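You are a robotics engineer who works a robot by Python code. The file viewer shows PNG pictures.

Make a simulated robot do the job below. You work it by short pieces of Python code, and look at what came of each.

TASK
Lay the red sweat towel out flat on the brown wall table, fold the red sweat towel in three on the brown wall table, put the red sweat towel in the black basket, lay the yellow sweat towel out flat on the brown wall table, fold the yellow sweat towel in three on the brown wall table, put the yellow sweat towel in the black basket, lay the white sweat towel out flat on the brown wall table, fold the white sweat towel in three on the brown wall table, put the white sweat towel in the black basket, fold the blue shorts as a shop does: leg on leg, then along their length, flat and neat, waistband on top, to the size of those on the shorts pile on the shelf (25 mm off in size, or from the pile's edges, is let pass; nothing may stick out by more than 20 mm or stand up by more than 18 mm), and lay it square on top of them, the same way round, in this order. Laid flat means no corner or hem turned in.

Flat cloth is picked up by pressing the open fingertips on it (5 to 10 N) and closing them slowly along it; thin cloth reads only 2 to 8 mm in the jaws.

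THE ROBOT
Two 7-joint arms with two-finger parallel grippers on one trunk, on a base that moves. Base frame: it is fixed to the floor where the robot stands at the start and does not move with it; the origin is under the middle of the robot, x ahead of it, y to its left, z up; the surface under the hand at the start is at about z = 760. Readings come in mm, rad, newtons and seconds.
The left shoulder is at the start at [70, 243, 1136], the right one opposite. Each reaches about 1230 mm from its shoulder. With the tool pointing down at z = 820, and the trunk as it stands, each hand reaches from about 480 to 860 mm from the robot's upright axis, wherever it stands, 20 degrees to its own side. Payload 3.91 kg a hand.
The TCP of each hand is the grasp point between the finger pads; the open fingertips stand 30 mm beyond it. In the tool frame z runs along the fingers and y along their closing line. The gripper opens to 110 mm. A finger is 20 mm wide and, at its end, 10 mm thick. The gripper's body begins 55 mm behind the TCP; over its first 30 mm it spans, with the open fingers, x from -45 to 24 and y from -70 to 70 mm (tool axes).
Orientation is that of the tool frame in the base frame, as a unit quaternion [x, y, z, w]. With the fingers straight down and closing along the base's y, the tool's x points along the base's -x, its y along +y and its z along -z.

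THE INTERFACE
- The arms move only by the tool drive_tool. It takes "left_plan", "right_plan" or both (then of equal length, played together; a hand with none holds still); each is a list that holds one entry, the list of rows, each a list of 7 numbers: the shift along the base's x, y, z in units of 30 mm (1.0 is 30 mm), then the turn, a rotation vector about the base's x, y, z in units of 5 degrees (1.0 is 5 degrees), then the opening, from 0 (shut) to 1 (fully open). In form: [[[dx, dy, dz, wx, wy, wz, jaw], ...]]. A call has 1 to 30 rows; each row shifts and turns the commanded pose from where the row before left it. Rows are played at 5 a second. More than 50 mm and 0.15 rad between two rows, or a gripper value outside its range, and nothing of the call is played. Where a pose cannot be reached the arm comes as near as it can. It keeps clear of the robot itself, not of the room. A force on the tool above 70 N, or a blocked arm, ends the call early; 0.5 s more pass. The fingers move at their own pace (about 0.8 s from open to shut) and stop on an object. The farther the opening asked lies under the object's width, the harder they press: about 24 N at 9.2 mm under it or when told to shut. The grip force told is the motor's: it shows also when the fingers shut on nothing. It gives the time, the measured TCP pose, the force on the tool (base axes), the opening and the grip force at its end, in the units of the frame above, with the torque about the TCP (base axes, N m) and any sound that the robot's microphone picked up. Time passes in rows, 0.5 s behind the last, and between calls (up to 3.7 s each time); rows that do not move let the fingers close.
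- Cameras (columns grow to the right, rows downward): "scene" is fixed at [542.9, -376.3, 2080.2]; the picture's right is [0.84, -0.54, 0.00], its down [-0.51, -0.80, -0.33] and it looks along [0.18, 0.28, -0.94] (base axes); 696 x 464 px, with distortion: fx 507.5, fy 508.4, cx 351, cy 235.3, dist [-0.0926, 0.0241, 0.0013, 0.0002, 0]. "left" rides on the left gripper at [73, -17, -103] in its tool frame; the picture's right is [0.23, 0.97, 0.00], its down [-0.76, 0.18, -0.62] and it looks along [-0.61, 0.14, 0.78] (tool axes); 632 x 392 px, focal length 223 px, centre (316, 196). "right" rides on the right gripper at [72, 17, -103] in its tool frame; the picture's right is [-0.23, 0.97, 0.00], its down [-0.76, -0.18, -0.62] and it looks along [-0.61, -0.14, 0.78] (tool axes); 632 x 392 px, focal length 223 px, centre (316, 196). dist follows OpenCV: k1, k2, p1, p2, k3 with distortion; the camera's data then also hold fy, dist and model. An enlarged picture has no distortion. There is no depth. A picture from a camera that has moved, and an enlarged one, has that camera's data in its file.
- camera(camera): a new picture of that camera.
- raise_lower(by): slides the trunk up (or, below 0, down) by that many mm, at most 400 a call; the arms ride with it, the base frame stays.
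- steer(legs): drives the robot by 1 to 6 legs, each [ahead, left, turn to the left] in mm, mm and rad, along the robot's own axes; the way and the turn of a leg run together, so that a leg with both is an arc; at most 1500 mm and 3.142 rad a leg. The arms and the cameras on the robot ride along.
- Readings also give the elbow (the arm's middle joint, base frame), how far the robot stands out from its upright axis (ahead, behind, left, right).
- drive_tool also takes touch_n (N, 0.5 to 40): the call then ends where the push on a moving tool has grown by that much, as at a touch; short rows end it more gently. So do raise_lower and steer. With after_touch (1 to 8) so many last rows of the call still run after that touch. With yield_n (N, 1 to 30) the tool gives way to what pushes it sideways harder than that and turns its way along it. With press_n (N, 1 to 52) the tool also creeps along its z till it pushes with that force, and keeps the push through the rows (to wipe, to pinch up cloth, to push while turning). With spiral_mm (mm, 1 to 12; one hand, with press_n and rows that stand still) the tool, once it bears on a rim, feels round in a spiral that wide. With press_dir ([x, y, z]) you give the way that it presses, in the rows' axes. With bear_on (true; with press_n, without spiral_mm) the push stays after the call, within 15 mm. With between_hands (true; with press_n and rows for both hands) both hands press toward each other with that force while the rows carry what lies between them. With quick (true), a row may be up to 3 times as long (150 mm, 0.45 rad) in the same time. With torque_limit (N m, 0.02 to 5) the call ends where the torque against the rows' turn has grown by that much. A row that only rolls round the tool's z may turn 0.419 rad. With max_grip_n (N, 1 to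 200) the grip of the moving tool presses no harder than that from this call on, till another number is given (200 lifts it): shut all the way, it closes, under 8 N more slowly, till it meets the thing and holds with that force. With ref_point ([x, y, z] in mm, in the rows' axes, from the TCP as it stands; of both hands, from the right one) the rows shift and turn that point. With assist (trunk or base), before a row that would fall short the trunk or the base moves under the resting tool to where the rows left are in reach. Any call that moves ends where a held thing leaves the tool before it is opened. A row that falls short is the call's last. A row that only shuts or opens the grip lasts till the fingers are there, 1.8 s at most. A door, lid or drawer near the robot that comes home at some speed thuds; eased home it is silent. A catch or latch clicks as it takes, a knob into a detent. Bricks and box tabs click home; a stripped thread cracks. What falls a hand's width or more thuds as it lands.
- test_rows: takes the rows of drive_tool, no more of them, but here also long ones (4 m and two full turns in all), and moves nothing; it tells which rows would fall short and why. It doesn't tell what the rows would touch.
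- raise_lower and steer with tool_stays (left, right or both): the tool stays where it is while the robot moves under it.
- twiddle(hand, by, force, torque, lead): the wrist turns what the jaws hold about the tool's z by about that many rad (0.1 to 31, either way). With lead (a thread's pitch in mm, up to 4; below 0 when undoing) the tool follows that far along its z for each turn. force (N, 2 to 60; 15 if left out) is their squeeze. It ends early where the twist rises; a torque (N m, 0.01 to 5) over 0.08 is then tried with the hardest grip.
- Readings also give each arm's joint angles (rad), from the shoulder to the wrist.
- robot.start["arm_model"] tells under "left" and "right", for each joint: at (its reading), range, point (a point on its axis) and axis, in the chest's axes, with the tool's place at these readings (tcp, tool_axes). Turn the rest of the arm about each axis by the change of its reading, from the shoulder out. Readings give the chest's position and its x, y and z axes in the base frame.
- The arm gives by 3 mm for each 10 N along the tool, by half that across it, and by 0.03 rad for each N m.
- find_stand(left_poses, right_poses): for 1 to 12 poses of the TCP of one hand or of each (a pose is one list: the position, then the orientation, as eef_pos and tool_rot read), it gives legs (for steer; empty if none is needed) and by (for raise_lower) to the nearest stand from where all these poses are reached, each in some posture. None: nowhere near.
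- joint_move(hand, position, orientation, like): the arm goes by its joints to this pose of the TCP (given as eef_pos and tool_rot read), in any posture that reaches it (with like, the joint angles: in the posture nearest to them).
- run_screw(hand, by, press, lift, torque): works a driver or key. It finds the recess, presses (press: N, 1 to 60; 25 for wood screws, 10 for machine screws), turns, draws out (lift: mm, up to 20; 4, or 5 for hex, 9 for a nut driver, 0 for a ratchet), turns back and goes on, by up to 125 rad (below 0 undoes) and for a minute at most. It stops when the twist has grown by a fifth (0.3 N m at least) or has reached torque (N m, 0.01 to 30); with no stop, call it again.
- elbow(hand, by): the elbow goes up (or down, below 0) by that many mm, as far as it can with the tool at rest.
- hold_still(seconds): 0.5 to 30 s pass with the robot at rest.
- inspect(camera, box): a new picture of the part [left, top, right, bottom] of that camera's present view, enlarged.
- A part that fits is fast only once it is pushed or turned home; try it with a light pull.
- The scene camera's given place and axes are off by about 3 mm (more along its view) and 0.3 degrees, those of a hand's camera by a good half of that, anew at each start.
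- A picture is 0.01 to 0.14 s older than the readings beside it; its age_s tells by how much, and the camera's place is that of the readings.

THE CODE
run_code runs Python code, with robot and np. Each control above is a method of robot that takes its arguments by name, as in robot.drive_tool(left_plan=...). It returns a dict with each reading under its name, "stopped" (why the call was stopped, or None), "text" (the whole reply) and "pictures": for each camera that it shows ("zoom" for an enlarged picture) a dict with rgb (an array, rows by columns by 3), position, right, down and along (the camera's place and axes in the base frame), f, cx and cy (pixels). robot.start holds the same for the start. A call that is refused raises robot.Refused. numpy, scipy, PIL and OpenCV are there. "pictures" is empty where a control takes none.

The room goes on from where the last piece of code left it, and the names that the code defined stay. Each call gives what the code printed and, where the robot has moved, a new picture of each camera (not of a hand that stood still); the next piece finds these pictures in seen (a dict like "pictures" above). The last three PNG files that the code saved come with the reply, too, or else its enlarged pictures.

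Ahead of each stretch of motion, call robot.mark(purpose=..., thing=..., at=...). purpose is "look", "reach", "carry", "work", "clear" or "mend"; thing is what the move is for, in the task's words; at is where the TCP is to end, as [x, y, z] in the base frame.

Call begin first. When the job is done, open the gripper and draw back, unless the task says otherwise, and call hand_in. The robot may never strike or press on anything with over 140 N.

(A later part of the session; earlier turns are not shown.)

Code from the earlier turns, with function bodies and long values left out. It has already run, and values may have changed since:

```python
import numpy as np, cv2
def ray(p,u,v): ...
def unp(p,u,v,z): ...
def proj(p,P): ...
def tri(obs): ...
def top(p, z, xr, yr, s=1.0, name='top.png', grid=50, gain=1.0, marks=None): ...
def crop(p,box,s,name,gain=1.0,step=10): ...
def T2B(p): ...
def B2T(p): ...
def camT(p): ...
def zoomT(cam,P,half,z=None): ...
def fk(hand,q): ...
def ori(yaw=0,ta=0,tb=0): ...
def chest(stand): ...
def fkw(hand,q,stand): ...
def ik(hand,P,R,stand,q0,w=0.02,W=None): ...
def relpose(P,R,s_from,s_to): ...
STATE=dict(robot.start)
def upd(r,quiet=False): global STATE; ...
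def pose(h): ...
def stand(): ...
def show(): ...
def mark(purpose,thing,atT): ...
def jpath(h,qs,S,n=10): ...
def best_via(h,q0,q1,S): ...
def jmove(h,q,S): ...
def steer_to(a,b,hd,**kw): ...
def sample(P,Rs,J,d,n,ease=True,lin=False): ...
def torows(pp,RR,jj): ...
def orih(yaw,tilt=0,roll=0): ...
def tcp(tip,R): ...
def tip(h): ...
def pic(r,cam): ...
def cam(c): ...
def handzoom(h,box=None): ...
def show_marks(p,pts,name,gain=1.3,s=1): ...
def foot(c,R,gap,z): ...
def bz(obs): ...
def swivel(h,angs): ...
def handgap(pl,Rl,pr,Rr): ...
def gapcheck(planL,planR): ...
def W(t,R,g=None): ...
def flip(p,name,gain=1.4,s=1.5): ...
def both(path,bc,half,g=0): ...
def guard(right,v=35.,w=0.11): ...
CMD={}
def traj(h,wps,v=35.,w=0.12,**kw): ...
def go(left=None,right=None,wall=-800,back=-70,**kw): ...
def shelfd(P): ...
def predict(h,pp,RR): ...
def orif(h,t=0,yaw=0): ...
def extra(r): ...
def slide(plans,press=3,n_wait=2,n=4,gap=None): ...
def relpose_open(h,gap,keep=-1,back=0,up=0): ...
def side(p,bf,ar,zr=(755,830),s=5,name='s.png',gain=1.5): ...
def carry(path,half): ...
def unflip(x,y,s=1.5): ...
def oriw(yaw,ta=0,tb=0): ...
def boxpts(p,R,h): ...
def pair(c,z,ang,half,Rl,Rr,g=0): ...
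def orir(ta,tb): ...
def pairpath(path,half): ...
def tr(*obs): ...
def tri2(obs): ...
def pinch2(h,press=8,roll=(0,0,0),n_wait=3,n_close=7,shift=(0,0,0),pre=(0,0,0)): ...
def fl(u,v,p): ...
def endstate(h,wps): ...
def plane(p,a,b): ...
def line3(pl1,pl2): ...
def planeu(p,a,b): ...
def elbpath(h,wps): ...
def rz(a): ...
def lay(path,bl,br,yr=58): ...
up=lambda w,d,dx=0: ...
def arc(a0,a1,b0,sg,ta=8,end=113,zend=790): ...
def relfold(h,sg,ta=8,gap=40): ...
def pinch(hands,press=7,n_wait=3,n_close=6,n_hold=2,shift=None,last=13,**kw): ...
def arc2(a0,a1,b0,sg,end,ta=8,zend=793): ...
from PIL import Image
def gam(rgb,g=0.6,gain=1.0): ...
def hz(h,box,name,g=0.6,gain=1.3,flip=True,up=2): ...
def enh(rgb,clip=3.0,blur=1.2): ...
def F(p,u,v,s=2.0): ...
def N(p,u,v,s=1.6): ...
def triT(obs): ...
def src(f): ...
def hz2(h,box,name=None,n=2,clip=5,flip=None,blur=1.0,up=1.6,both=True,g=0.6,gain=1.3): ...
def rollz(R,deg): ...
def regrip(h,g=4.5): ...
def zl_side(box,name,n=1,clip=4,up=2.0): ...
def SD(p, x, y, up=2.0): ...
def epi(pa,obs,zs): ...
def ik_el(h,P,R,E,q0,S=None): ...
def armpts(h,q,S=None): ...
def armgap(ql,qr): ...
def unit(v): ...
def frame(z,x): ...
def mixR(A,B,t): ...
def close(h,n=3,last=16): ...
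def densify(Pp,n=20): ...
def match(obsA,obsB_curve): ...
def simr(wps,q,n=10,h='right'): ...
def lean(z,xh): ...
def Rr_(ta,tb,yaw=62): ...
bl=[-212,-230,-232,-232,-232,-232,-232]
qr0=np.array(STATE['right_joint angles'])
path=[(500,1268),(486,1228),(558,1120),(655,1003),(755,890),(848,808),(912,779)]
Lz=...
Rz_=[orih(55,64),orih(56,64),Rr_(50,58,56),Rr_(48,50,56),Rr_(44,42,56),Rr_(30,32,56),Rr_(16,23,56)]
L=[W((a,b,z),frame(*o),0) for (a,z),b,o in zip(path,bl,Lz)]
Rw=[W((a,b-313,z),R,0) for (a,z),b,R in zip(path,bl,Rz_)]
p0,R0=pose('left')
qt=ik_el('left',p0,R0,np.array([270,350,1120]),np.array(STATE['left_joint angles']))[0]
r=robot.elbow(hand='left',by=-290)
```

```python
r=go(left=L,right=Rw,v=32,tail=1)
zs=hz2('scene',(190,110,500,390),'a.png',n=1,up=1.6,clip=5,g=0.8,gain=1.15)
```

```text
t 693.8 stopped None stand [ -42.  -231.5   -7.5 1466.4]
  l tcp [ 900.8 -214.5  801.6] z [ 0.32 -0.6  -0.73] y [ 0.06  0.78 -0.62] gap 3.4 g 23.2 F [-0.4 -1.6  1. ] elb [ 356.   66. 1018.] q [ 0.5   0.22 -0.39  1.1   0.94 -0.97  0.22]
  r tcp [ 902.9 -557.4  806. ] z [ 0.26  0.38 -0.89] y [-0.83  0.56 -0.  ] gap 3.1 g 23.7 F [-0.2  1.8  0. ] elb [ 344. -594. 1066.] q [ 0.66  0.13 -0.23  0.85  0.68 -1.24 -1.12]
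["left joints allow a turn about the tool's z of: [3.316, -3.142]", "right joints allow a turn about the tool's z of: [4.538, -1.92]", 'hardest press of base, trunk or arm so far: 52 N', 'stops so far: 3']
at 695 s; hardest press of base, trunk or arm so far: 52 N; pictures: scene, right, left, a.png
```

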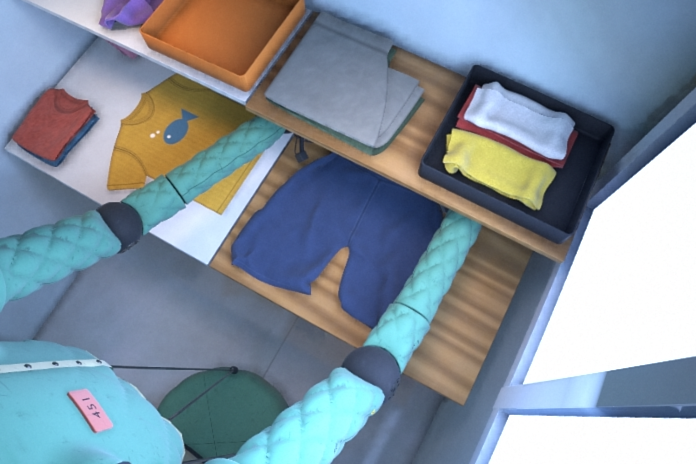

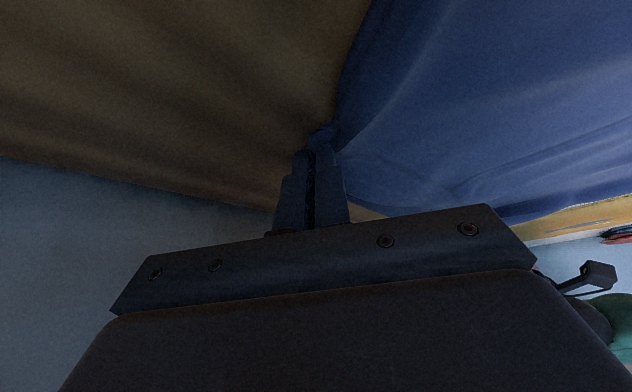

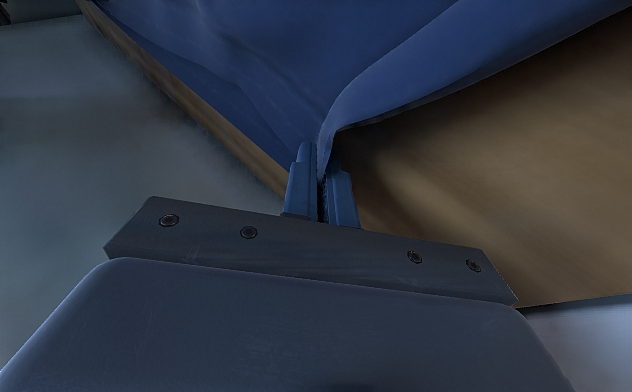

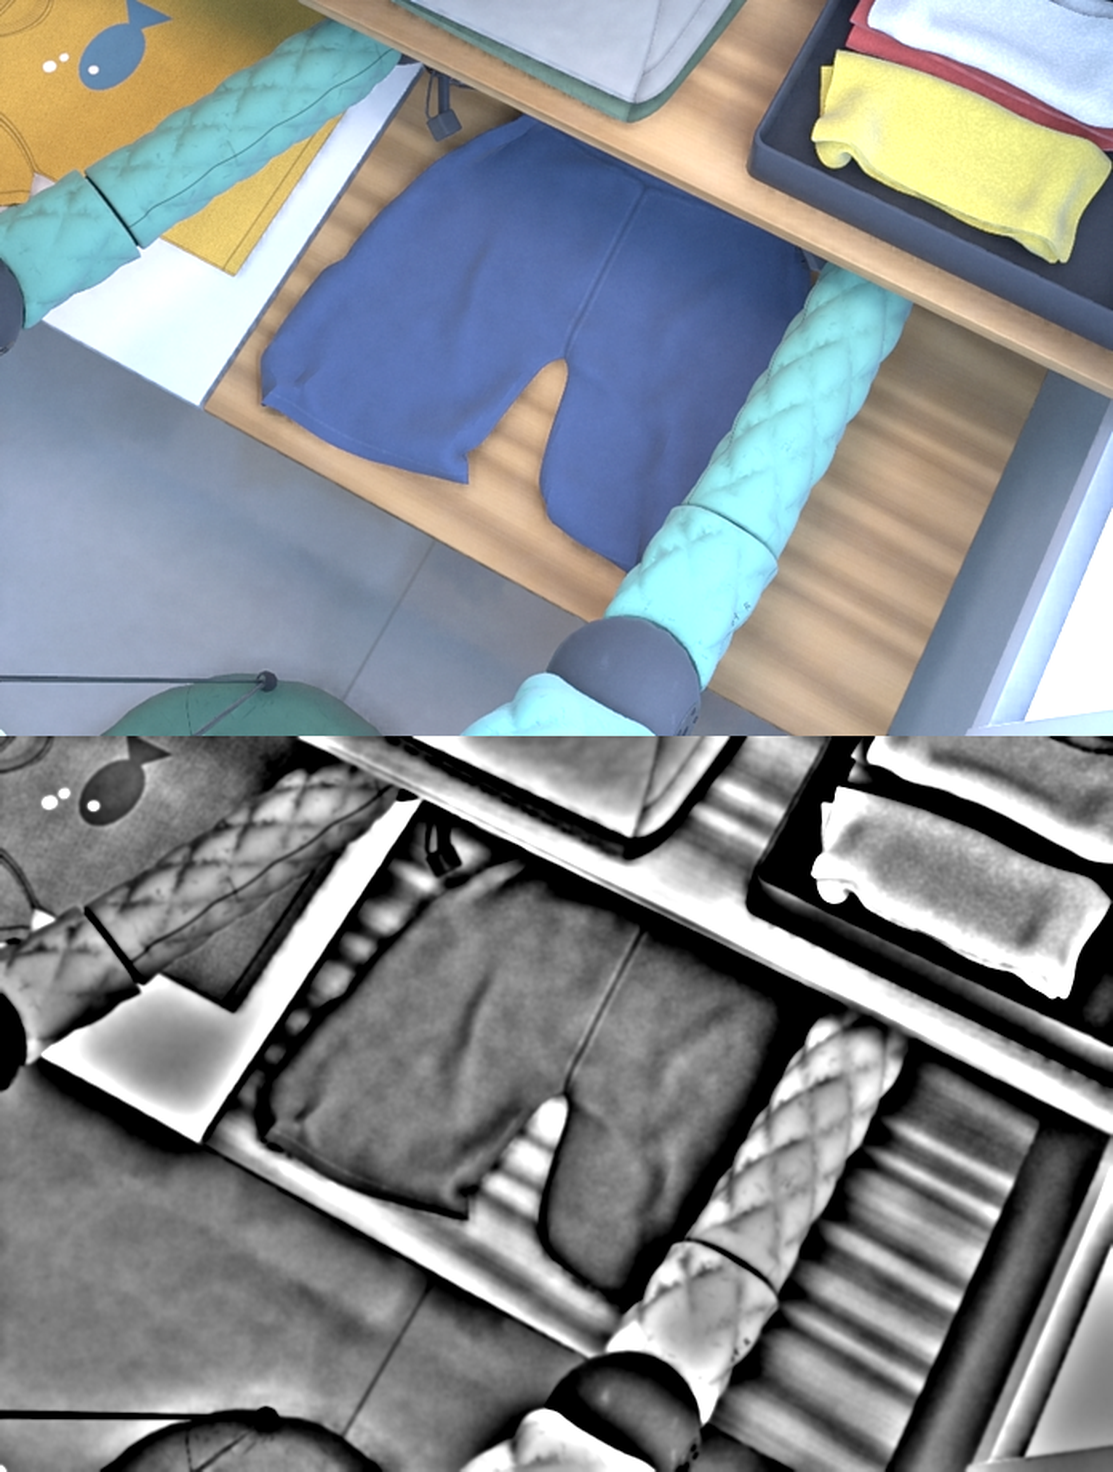

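```python
zs=hz2('scene',(215,135,465,345),None,n=2)
top(zs,765,(420,940),(-760,-50),s=1.8,name='a.png',grid=50,gain=1.7)
zr=hz2('right',(196,40,476,220),'b.png',n=2,both=False,up=1.8,g=0.5,gain=1.8)
zl=hz2('left',(196,40,476,220),'c.png',n=2,both=False,up=1.8,g=0.5,gain=1.8)
```

```text
at 697 s; hardest press of base, trunk or arm so far: 52 N; pictures: a.png, b.png, c.png
```

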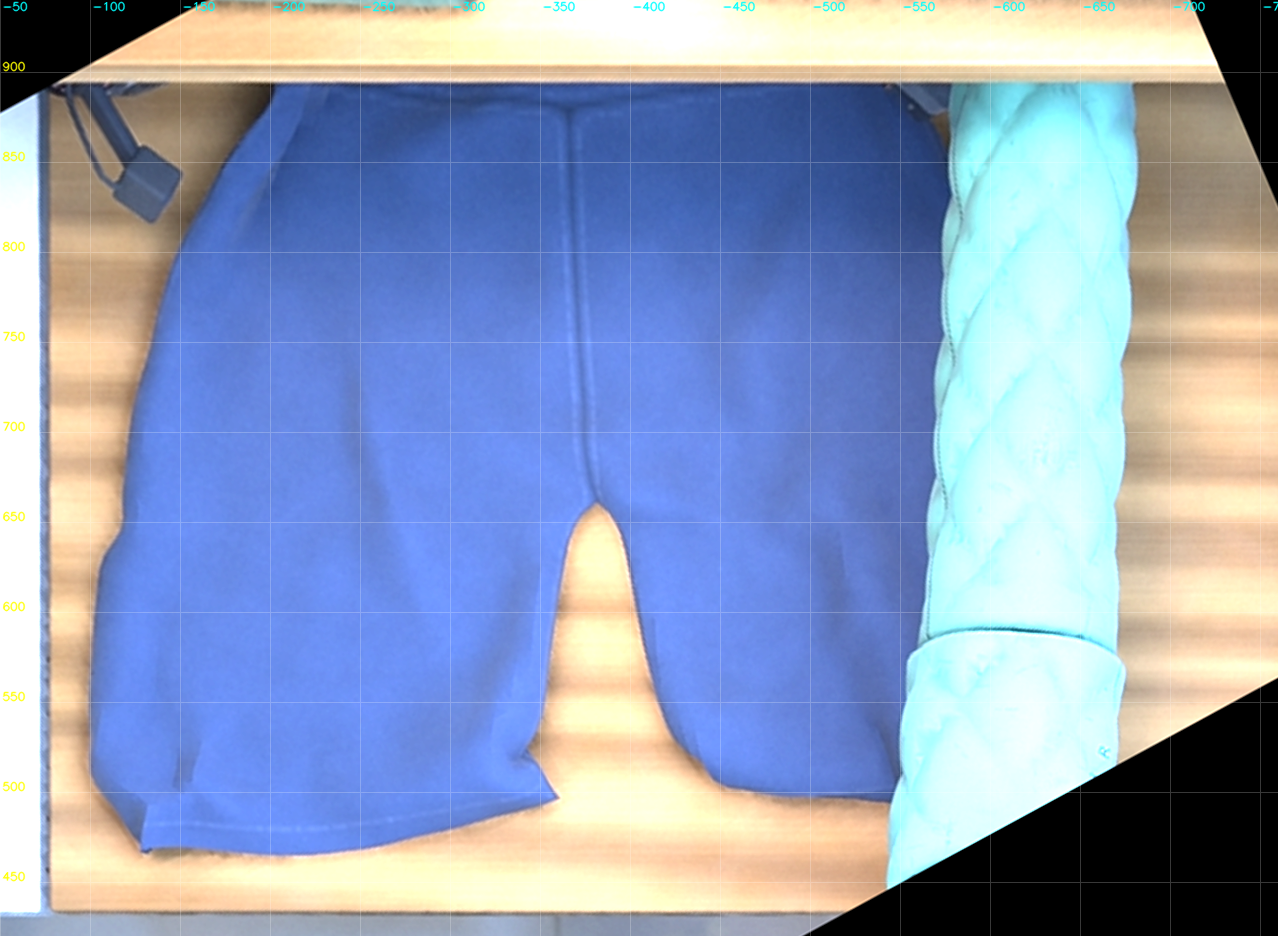

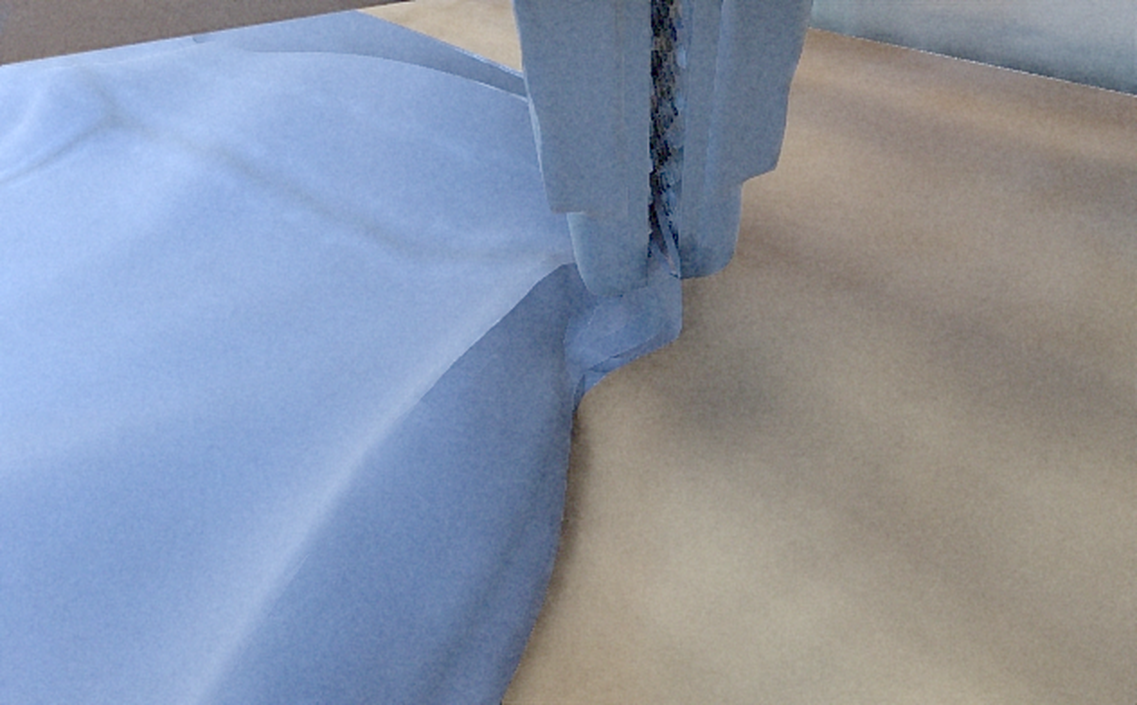

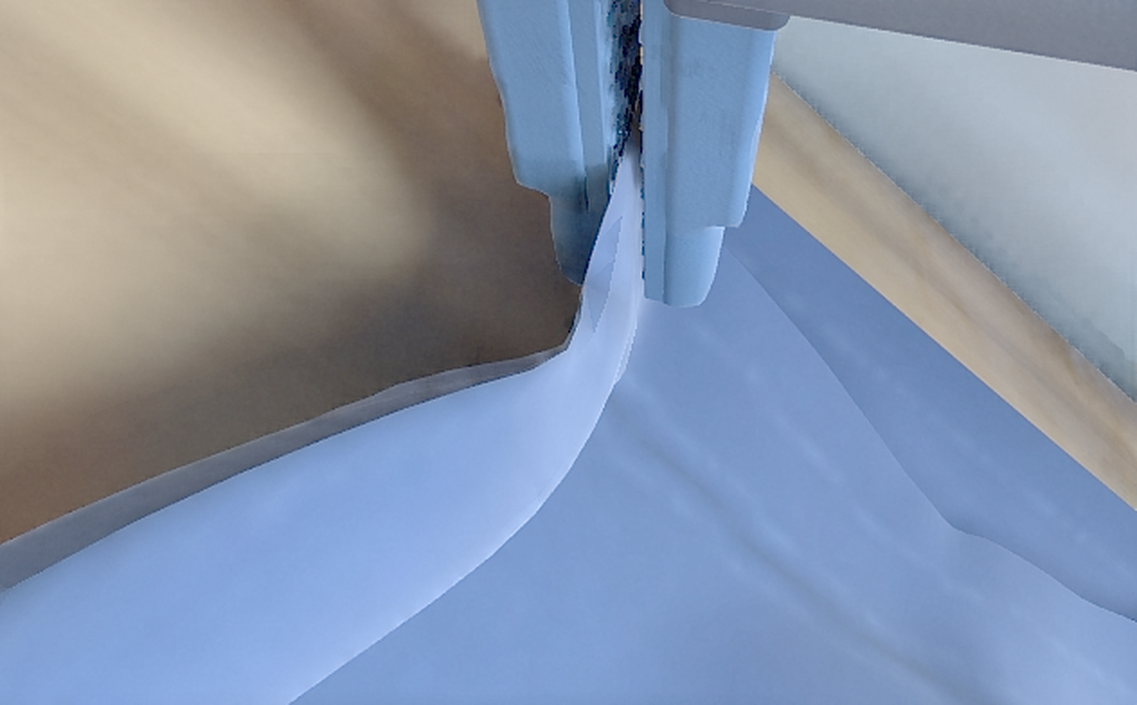

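```python
w0=relpose_open('right',36,keep=+1)
Rr0=w0[1]
Rw=[w0,(w0[0]+np.array([6,-6,20]),Rr0,40)]
Rw2=[W((850,-550,812),Rr_(30,24,48),42),W((720,-490,850),Rr_(36,14,30),42),W((580,-320,880),orih(8,20),42),W((500,-150,850),orih(0,10),42)]
q=simr(Rw+Rw2,np.array(STATE['right_joint angles']),14)
print(armgap(np.array(STATE['left_joint angles']),q))
go(right=Rw+Rw2,dry=True,v=40)
```

```text
[ 0.73  0.14 -0.21  0.74  0.69 -1.21 -1.16] 0.0 elb [ 370. -599. 1090.] wr [ 858. -655.  993.] shelf 20
[ 0.53  0.17 -0.17  1.07  0.67 -1.19 -1.04] 0.0 elb [ 285. -604. 1023.] wr [ 783. -647.  989.] shelf 30
[ 0.37  0.17 -0.13  1.3   0.61 -1.17 -0.92] 0.0 elb [ 214. -596.  982.] wr [ 714. -631.  989.] shelf 27
[ 0.26  0.14 -0.1   1.48  0.51 -1.18 -0.77] 0.0 elb [ 162. -576.  958.] wr [ 660. -602. 1001.] shelf 44
[ 0.16  0.1  -0.09  1.64  0.39 -1.2  -0.64] 0.0 elb [ 115. -546.  941.] wr [ 610. -566. 1013.] shelf 65
[ 0.09  0.05 -0.09  1.75  0.27 -1.24 -0.53] 0.0 elb [  80. -512.  931.] wr [ 572. -528. 1026.] shelf 79
[ 0.04 -0.01 -0.11  1.84  0.15 -1.34 -0.42] 0.0 elb [  60. -477.  928.] wr [ 546. -486. 1044.] shelf 92
[ 0.   -0.08 -0.15  1.9   0.03 -1.43 -0.32] 0.0 elb [  42. -437.  928.] wr [ 525. -439. 1062.] shelf 106
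[-0.03 -0.15 -0.19  1.95 -0.09 -1.51 -0.22] 0.0 elb [  28. -396.  932.] wr [ 507. -389. 1076.] shelf 121
[-0.07 -0.22 -0.24  1.97 -0.2  -1.58 -0.13] 0.0 elb [  14. -356.  939.] wr [ 493. -340. 1086.] shelf 136
[-0.11 -0.27 -0.3   1.97 -0.29 -1.62 -0.06] 0.0 elb [  -1. -326.  947.] wr [ 478. -294. 1088.] shelf 152
[-0.14 -0.31 -0.36  1.95 -0.36 -1.64  0.  ] 0.0 elb [ -15. -298.  956.] wr [ 465. -247. 1086.] shelf 169
[-0.17 -0.36 -0.41  1.91 -0.43 -1.65  0.08] 0.0 elb [ -28. -271.  967.] wr [ 455. -199. 1079.] shelf 184
[-0.19 -0.39 -0.47  1.85 -0.48 -1.65  0.17] 0.0 elb [ -34. -253.  976.] wr [ 447. -150. 1069.] shelf 197
41
right arm reaches b -705 elbow a [382. 334. 267. 217. 178. 141. 108.  83.  67.  53.  41.  30.  20.  10.
  -1. -12. -22. -30. -34.]
right q min [-0.19 -0.39 -0.47  0.67 -0.48 -1.65 -1.2 ] max [ 0.75  0.17 -0.09  1.97  0.69 -1.17  0.17] err [0. 0.] elbow end [ -34. -252.  976.] arm-shelf gap 16 lowest body z 842
rows 20
every row is in reach
at 697 s; hardest press of base, trunk or arm so far: 52 N; pictures: scene
```

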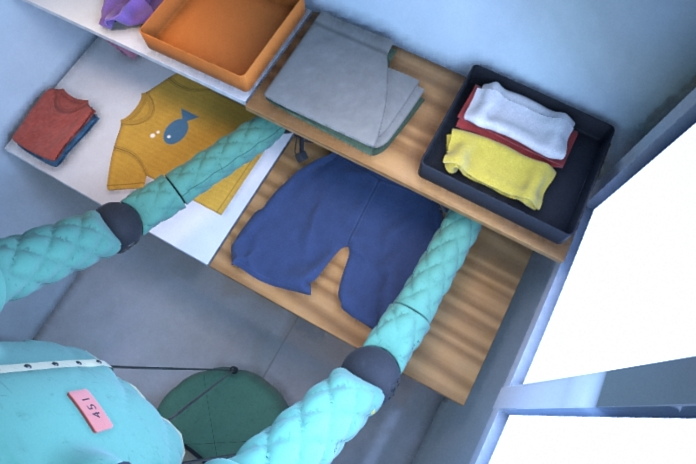

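```python
Rw=[w0,(w0[0]+np.array([0,-24,10]),Rr0,40)]
Rw2=[W((880,-610,800),Rr_(30,22,50),42),W((740,-570,835),Rr_(40,14,32),42),W((590,-340,880),orih(8,22),42),W((500,-170,850),orih(0,10),42)]
q=simr(Rw+Rw2,np.array(STATE['right_joint angles']),24)
```

```text
[ 0.75  0.14 -0.22  0.66  0.7  -1.2  -1.21] 0.0 elb [ 379. -600. 1099.] wr [ 861. -663.  978.] shelf 27
[ 0.7   0.17 -0.19  0.76  0.71 -1.18 -1.19] 0.0 elb [ 356. -614. 1081.] wr [ 842. -683.  982.] shelf 33
[ 0.58  0.2  -0.16  0.95  0.7  -1.14 -1.14] 0.0 elb [ 305. -624. 1042.] wr [ 797. -694.  979.] shelf 39
[ 0.48  0.21 -0.13  1.1   0.68 -1.11 -1.07] 0.0 elb [ 260. -625. 1014.] wr [ 755. -691.  977.] shelf 39
[ 0.4   0.21 -0.1   1.23  0.63 -1.11 -0.98] 0.0 elb [ 222. -620.  992.] wr [ 718. -682.  980.] shelf 35
[ 0.32  0.2  -0.08  1.36  0.58 -1.11 -0.9 ] 0.0 elb [ 183. -611.  973.] wr [ 680. -668.  984.] shelf 39
[ 0.24  0.18 -0.06  1.48  0.53 -1.1  -0.82] 0.0 elb [ 146. -598.  958.] wr [ 643. -651.  989.] shelf 67
[ 0.17  0.16 -0.04  1.58  0.46 -1.1  -0.74] 0.0 elb [ 113. -580.  946.] wr [ 609. -632.  993.] shelf 79
[ 0.12  0.13 -0.03  1.65  0.4  -1.11 -0.68] 0.0 elb [  90. -561.  938.] wr [ 584. -613.  999.] shelf 86
[ 0.09  0.1  -0.03  1.71  0.34 -1.17 -0.61] 0.0 elb [  76. -543.  933.] wr [ 568. -592. 1011.] shelf 90
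[ 0.06  0.06 -0.03  1.77  0.27 -1.23 -0.54] 0.0 elb [  65. -523.  930.] wr [ 555. -566. 1022.] shelf 94
[ 0.04  0.03 -0.05  1.82  0.2  -1.29 -0.47] 0.0 elb [  56. -500.  927.] wr [ 543. -537. 1034.] shelf 98
[ 0.02 -0.02 -0.07  1.86  0.13 -1.34 -0.41] 0.0 elb [  48. -475.  926.] wr [ 533. -506. 1046.] shelf 102
[ 0.   -0.06 -0.1   1.9   0.06 -1.4  -0.35] 0.0 elb [  41. -449.  927.] wr [ 524. -473. 1057.] shelf 107
[-0.02 -0.11 -0.13  1.93 -0.01 -1.45 -0.3 ] 0.0 elb [  34. -422.  929.] wr [ 515. -440. 1066.] shelf 113
[-0.04 -0.15 -0.16  1.95 -0.08 -1.49 -0.24] 0.0 elb [  27. -396.  932.] wr [ 507. -407. 1074.] shelf 119
[-0.06 -0.2  -0.19  1.96 -0.15 -1.53 -0.19] 0.0 elb [  20. -370.  936.] wr [ 499. -375. 1080.] shelf 127
[-0.08 -0.23 -0.22  1.97 -0.21 -1.56 -0.14] 0.0 elb [  12. -348.  941.] wr [ 491. -346. 1084.] shelf 136
[-0.1  -0.26 -0.26  1.97 -0.26 -1.59 -0.1 ] 0.0 elb [   2. -329.  946.] wr [ 483. -317. 1086.] shelf 147
[-0.12 -0.29 -0.29  1.96 -0.32 -1.6  -0.06] 0.0 elb [  -7. -311.  952.] wr [ 475. -287. 1085.] shelf 157
[-0.14 -0.32 -0.33  1.95 -0.36 -1.62 -0.02] 0.0 elb [ -16. -293.  958.] wr [ 467. -258. 1084.] shelf 167
[-0.17 -0.35 -0.36  1.93 -0.41 -1.63  0.02] 0.0 elb [ -25. -276.  965.] wr [ 460. -229. 1080.] shelf 177
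[-0.19 -0.38 -0.39  1.91 -0.45 -1.64  0.07] 0.0 elb [ -32. -261.  972.] wr [ 454. -199. 1075.] shelf 187
[-0.2  -0.39 -0.43  1.88 -0.48 -1.65  0.13] 0.0 elb [ -38. -253.  976.] wr [ 447. -170. 1069.] shelf 197
at 697 s; hardest press of base, trunk or arm so far: 52 N; pictures: none, as the robot has not moved
```

```python
mark('clear','blue shorts',Rw[-1][0])
r=go(right=Rw,n=5,ease=False,quiet=True)
mark('reach','blue shorts',Rw2[-1][0])
r=go(right=Rw2,v=40)
zs=hz2('scene',(215,135,485,365),None,n=2)
top(zs,765,(420,940),(-760,-50),s=1.8,name='a.png',grid=50,gain=1.7)
zr=hz2('right',(116,0,516,230),'b.png',n=2,both=False,up=1.9,g=0.55,gain=1.5)
```

```text
["right joints allow a turn about the tool's z of: [4.538, -1.745]", 'hardest press of base, trunk or arm so far: 52 N', 'stops so far: 3']
t 703.4 stopped None stand [ -41.9 -231.6   -7.5 1466.5]
  l tcp [ 901.7 -213.3  801.1] z [ 0.32 -0.6  -0.73] y [ 0.06  0.78 -0.62] gap 3.4 g 24.6 F [-0.6  0.4  0.6] elb [ 359.   63. 1019.] q [ 0.51  0.22 -0.39  1.09  0.94 -0.97  0.21]
  r tcp [ 494.5 -171.   879.7] z [ 0.18 -0.   -0.98] y [-0.    1.   -0.01] gap 40.3 g 0.0 F [ 0.1 -0.   0.3] elb [  31. -413.  930.] q [-0.   -0.09 -0.68  1.88 -0.18 -1.77  0.49]
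["right joints allow a turn about the tool's z of: [0.0, -5.236]", 'hardest press of base, trunk or arm so far: 52 N', 'stops so far: 3']
at 703 s; hardest press of base, trunk or arm so far: 52 N; pictures: scene, right, a.png, b.png
```

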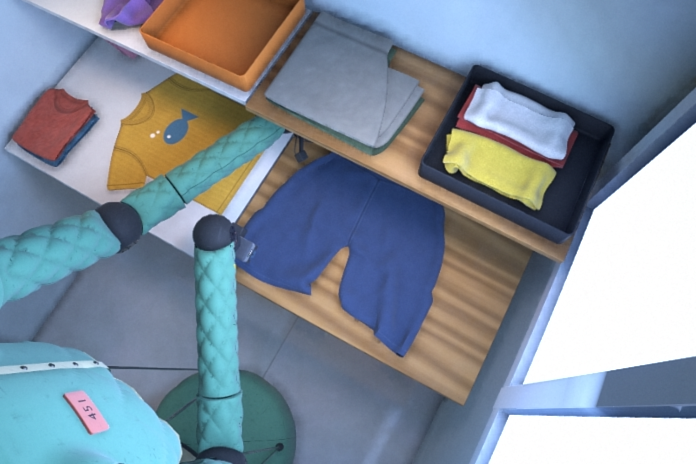

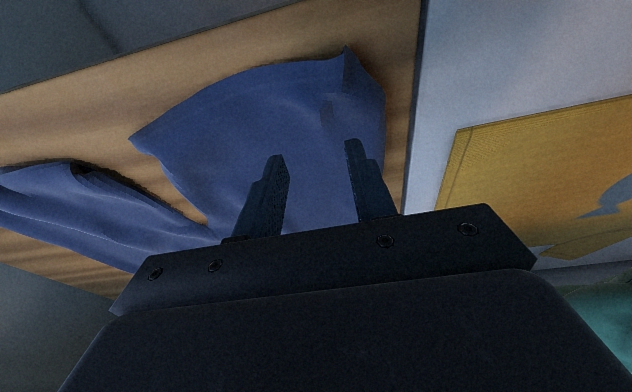

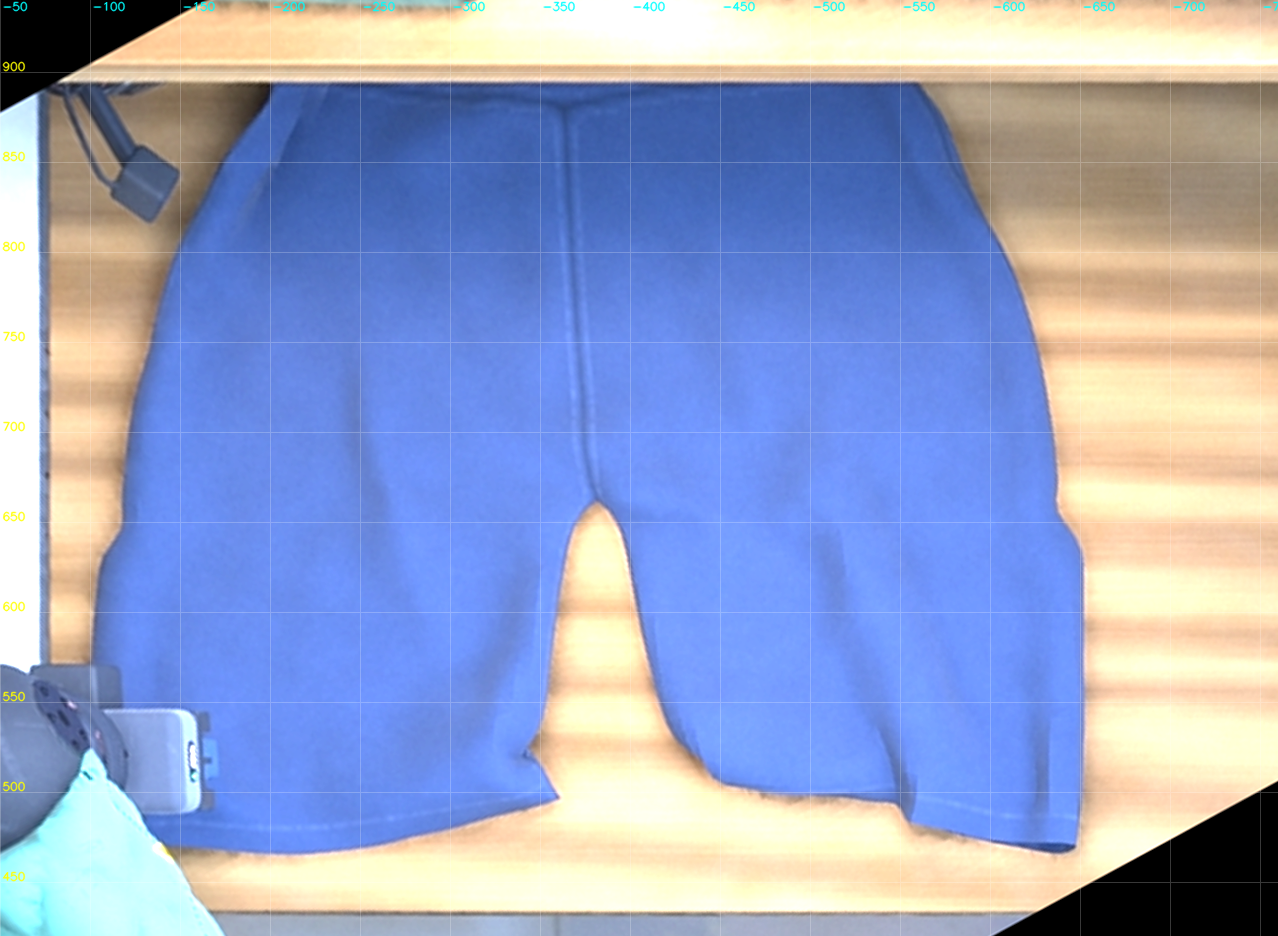

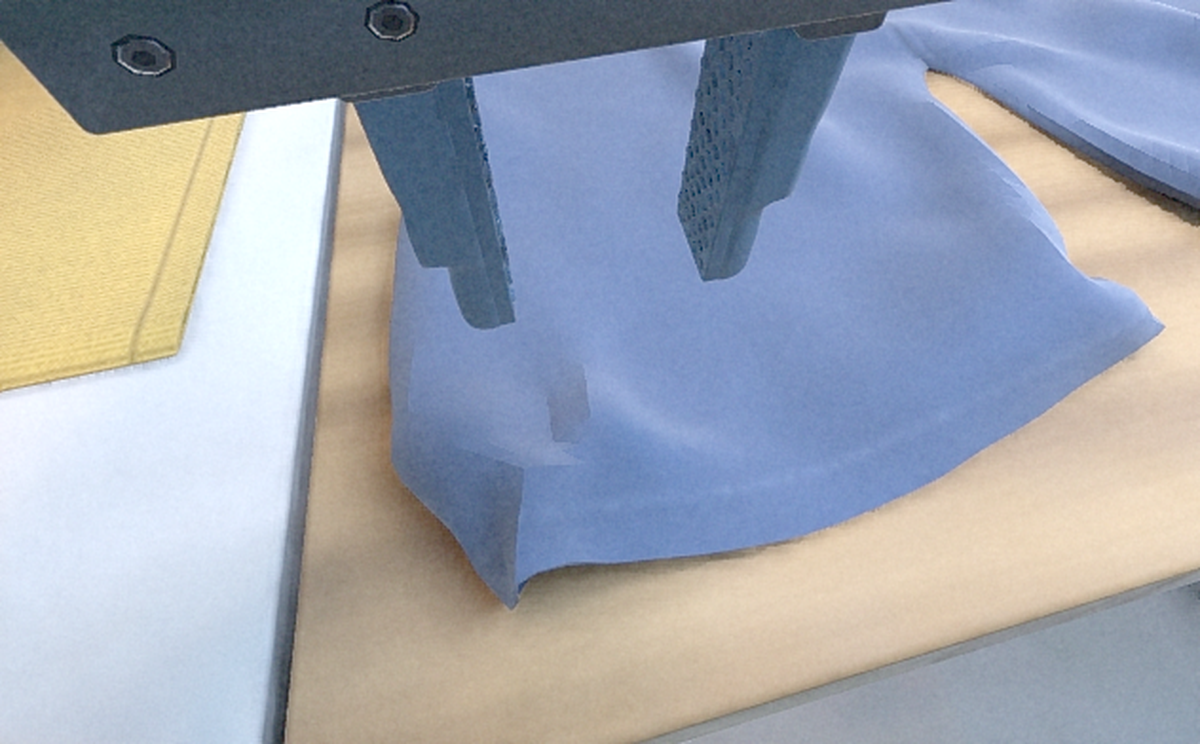

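```python
zp6=hz2('scene',(255,0,435,165),None,n=3)
top(zp6,1138,(730,1060),(-450,-70),s=3.0,name='a.png',grid=20,gain=1.15)
for nm in ['zpile','zpile2','zpile3','zpile4','zpile5','zp']:
    p=globals()[nm]; print(nm,np.round(p['position']),p['rgb'].shape)
ims=[]
for nm in ['zpile2','zpile3','zpile4','zpile5']:
    p=globals()[nm]; ims.append(top(p,1138,(730,1060),(-450,-70),s=1.6,name=None,grid=0,gain=1.5))
Image.fromarray(np.vstack([np.hstack(ims[:2]),np.hstack(ims[2:])])).save('b.png')
```

```text
zpile [ 293. -592. 2080.] (460, 696, 3)
zpile2 [ 827. -553. 1289.] (392, 632, 3)
zpile3 [ 827. -553. 1289.] (392, 632, 3)
zpile4 [ 704. -562. 1290.] (392, 632, 3)
zpile5 [ 778. -545. 1298.] (392, 632, 3)
zp [ 641. -238. 1473.] (392, 632, 3)
at 703 s; hardest press of base, trunk or arm so far: 52 N; pictures: a.png, b.png
```

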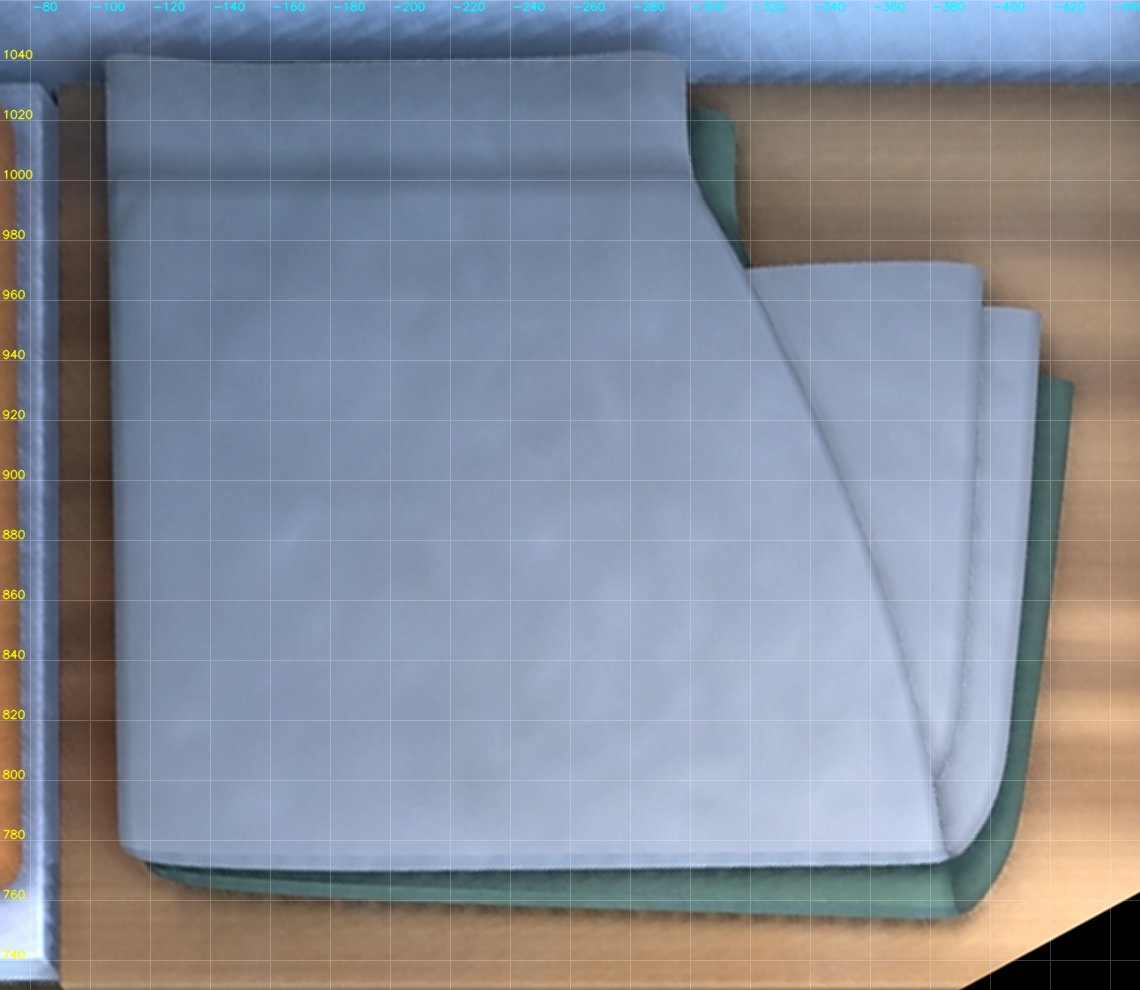

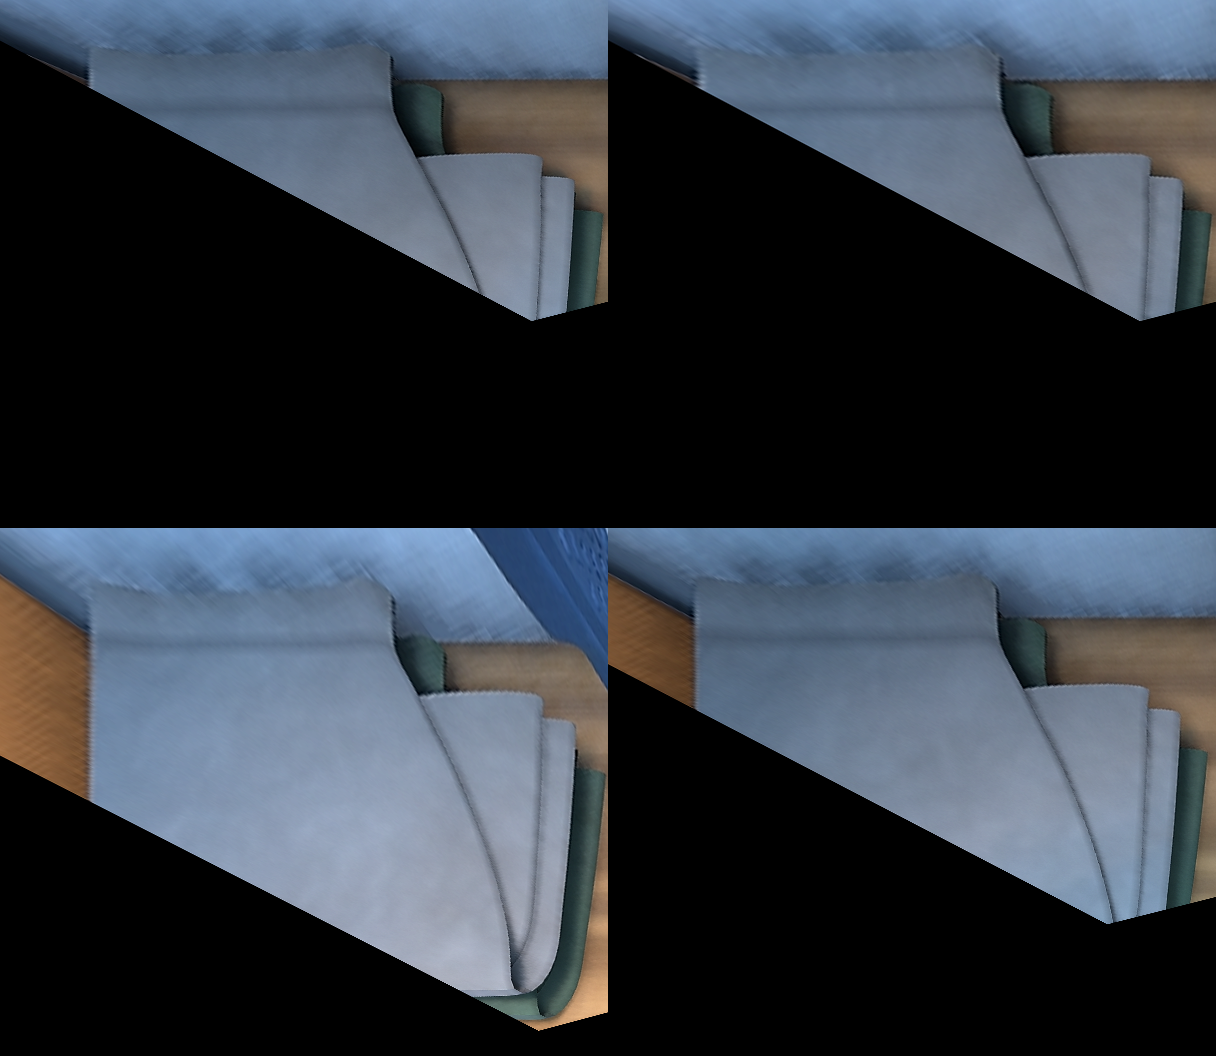

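```python
pr=cam('right')
top(zr,766,(440,700),(-420,-60),s=3,name='a.png',grid=20,gain=2.0)
zl=hz2('left',(60,0,360,200),'b.png',n=2,both=True,up=1.7,g=0.5,gain=1.8)
```

```text
at 703 s; hardest press of base, trunk or arm so far: 52 N; pictures: a.png, b.png
```

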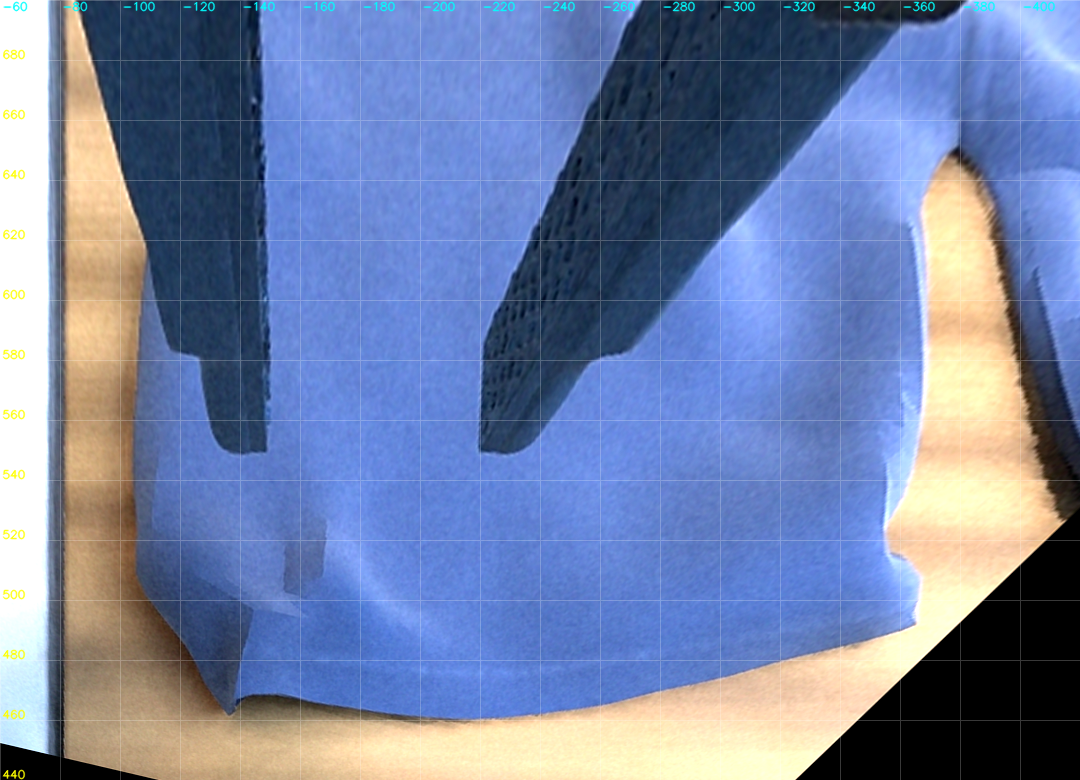

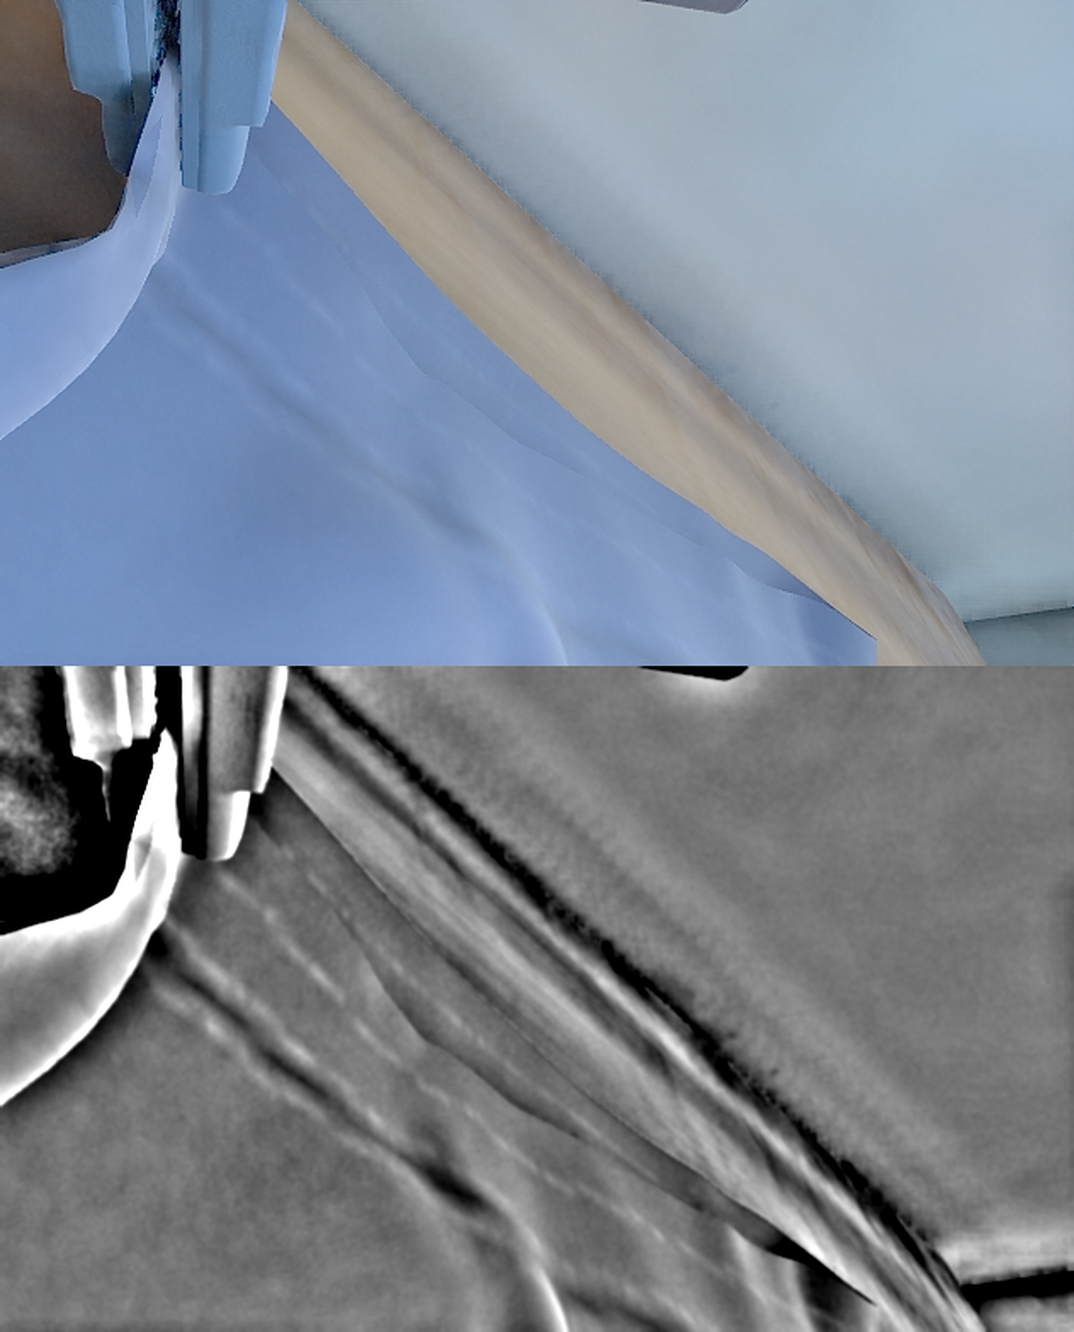

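```python
zl=hz2('left',(0,0,380,235),None,n=2)
top(zl,766,(820,1060),(-660,-160),s=2.2,name='a.png',grid=20,gain=3.0)
zr=hz2('right',(0,100,260,290),'b.png',n=2,both=True,up=1.7,g=0.55,gain=1.5)
```

```text
at 703 s; hardest press of base, trunk or arm so far: 52 N; pictures: a.png, b.png
```

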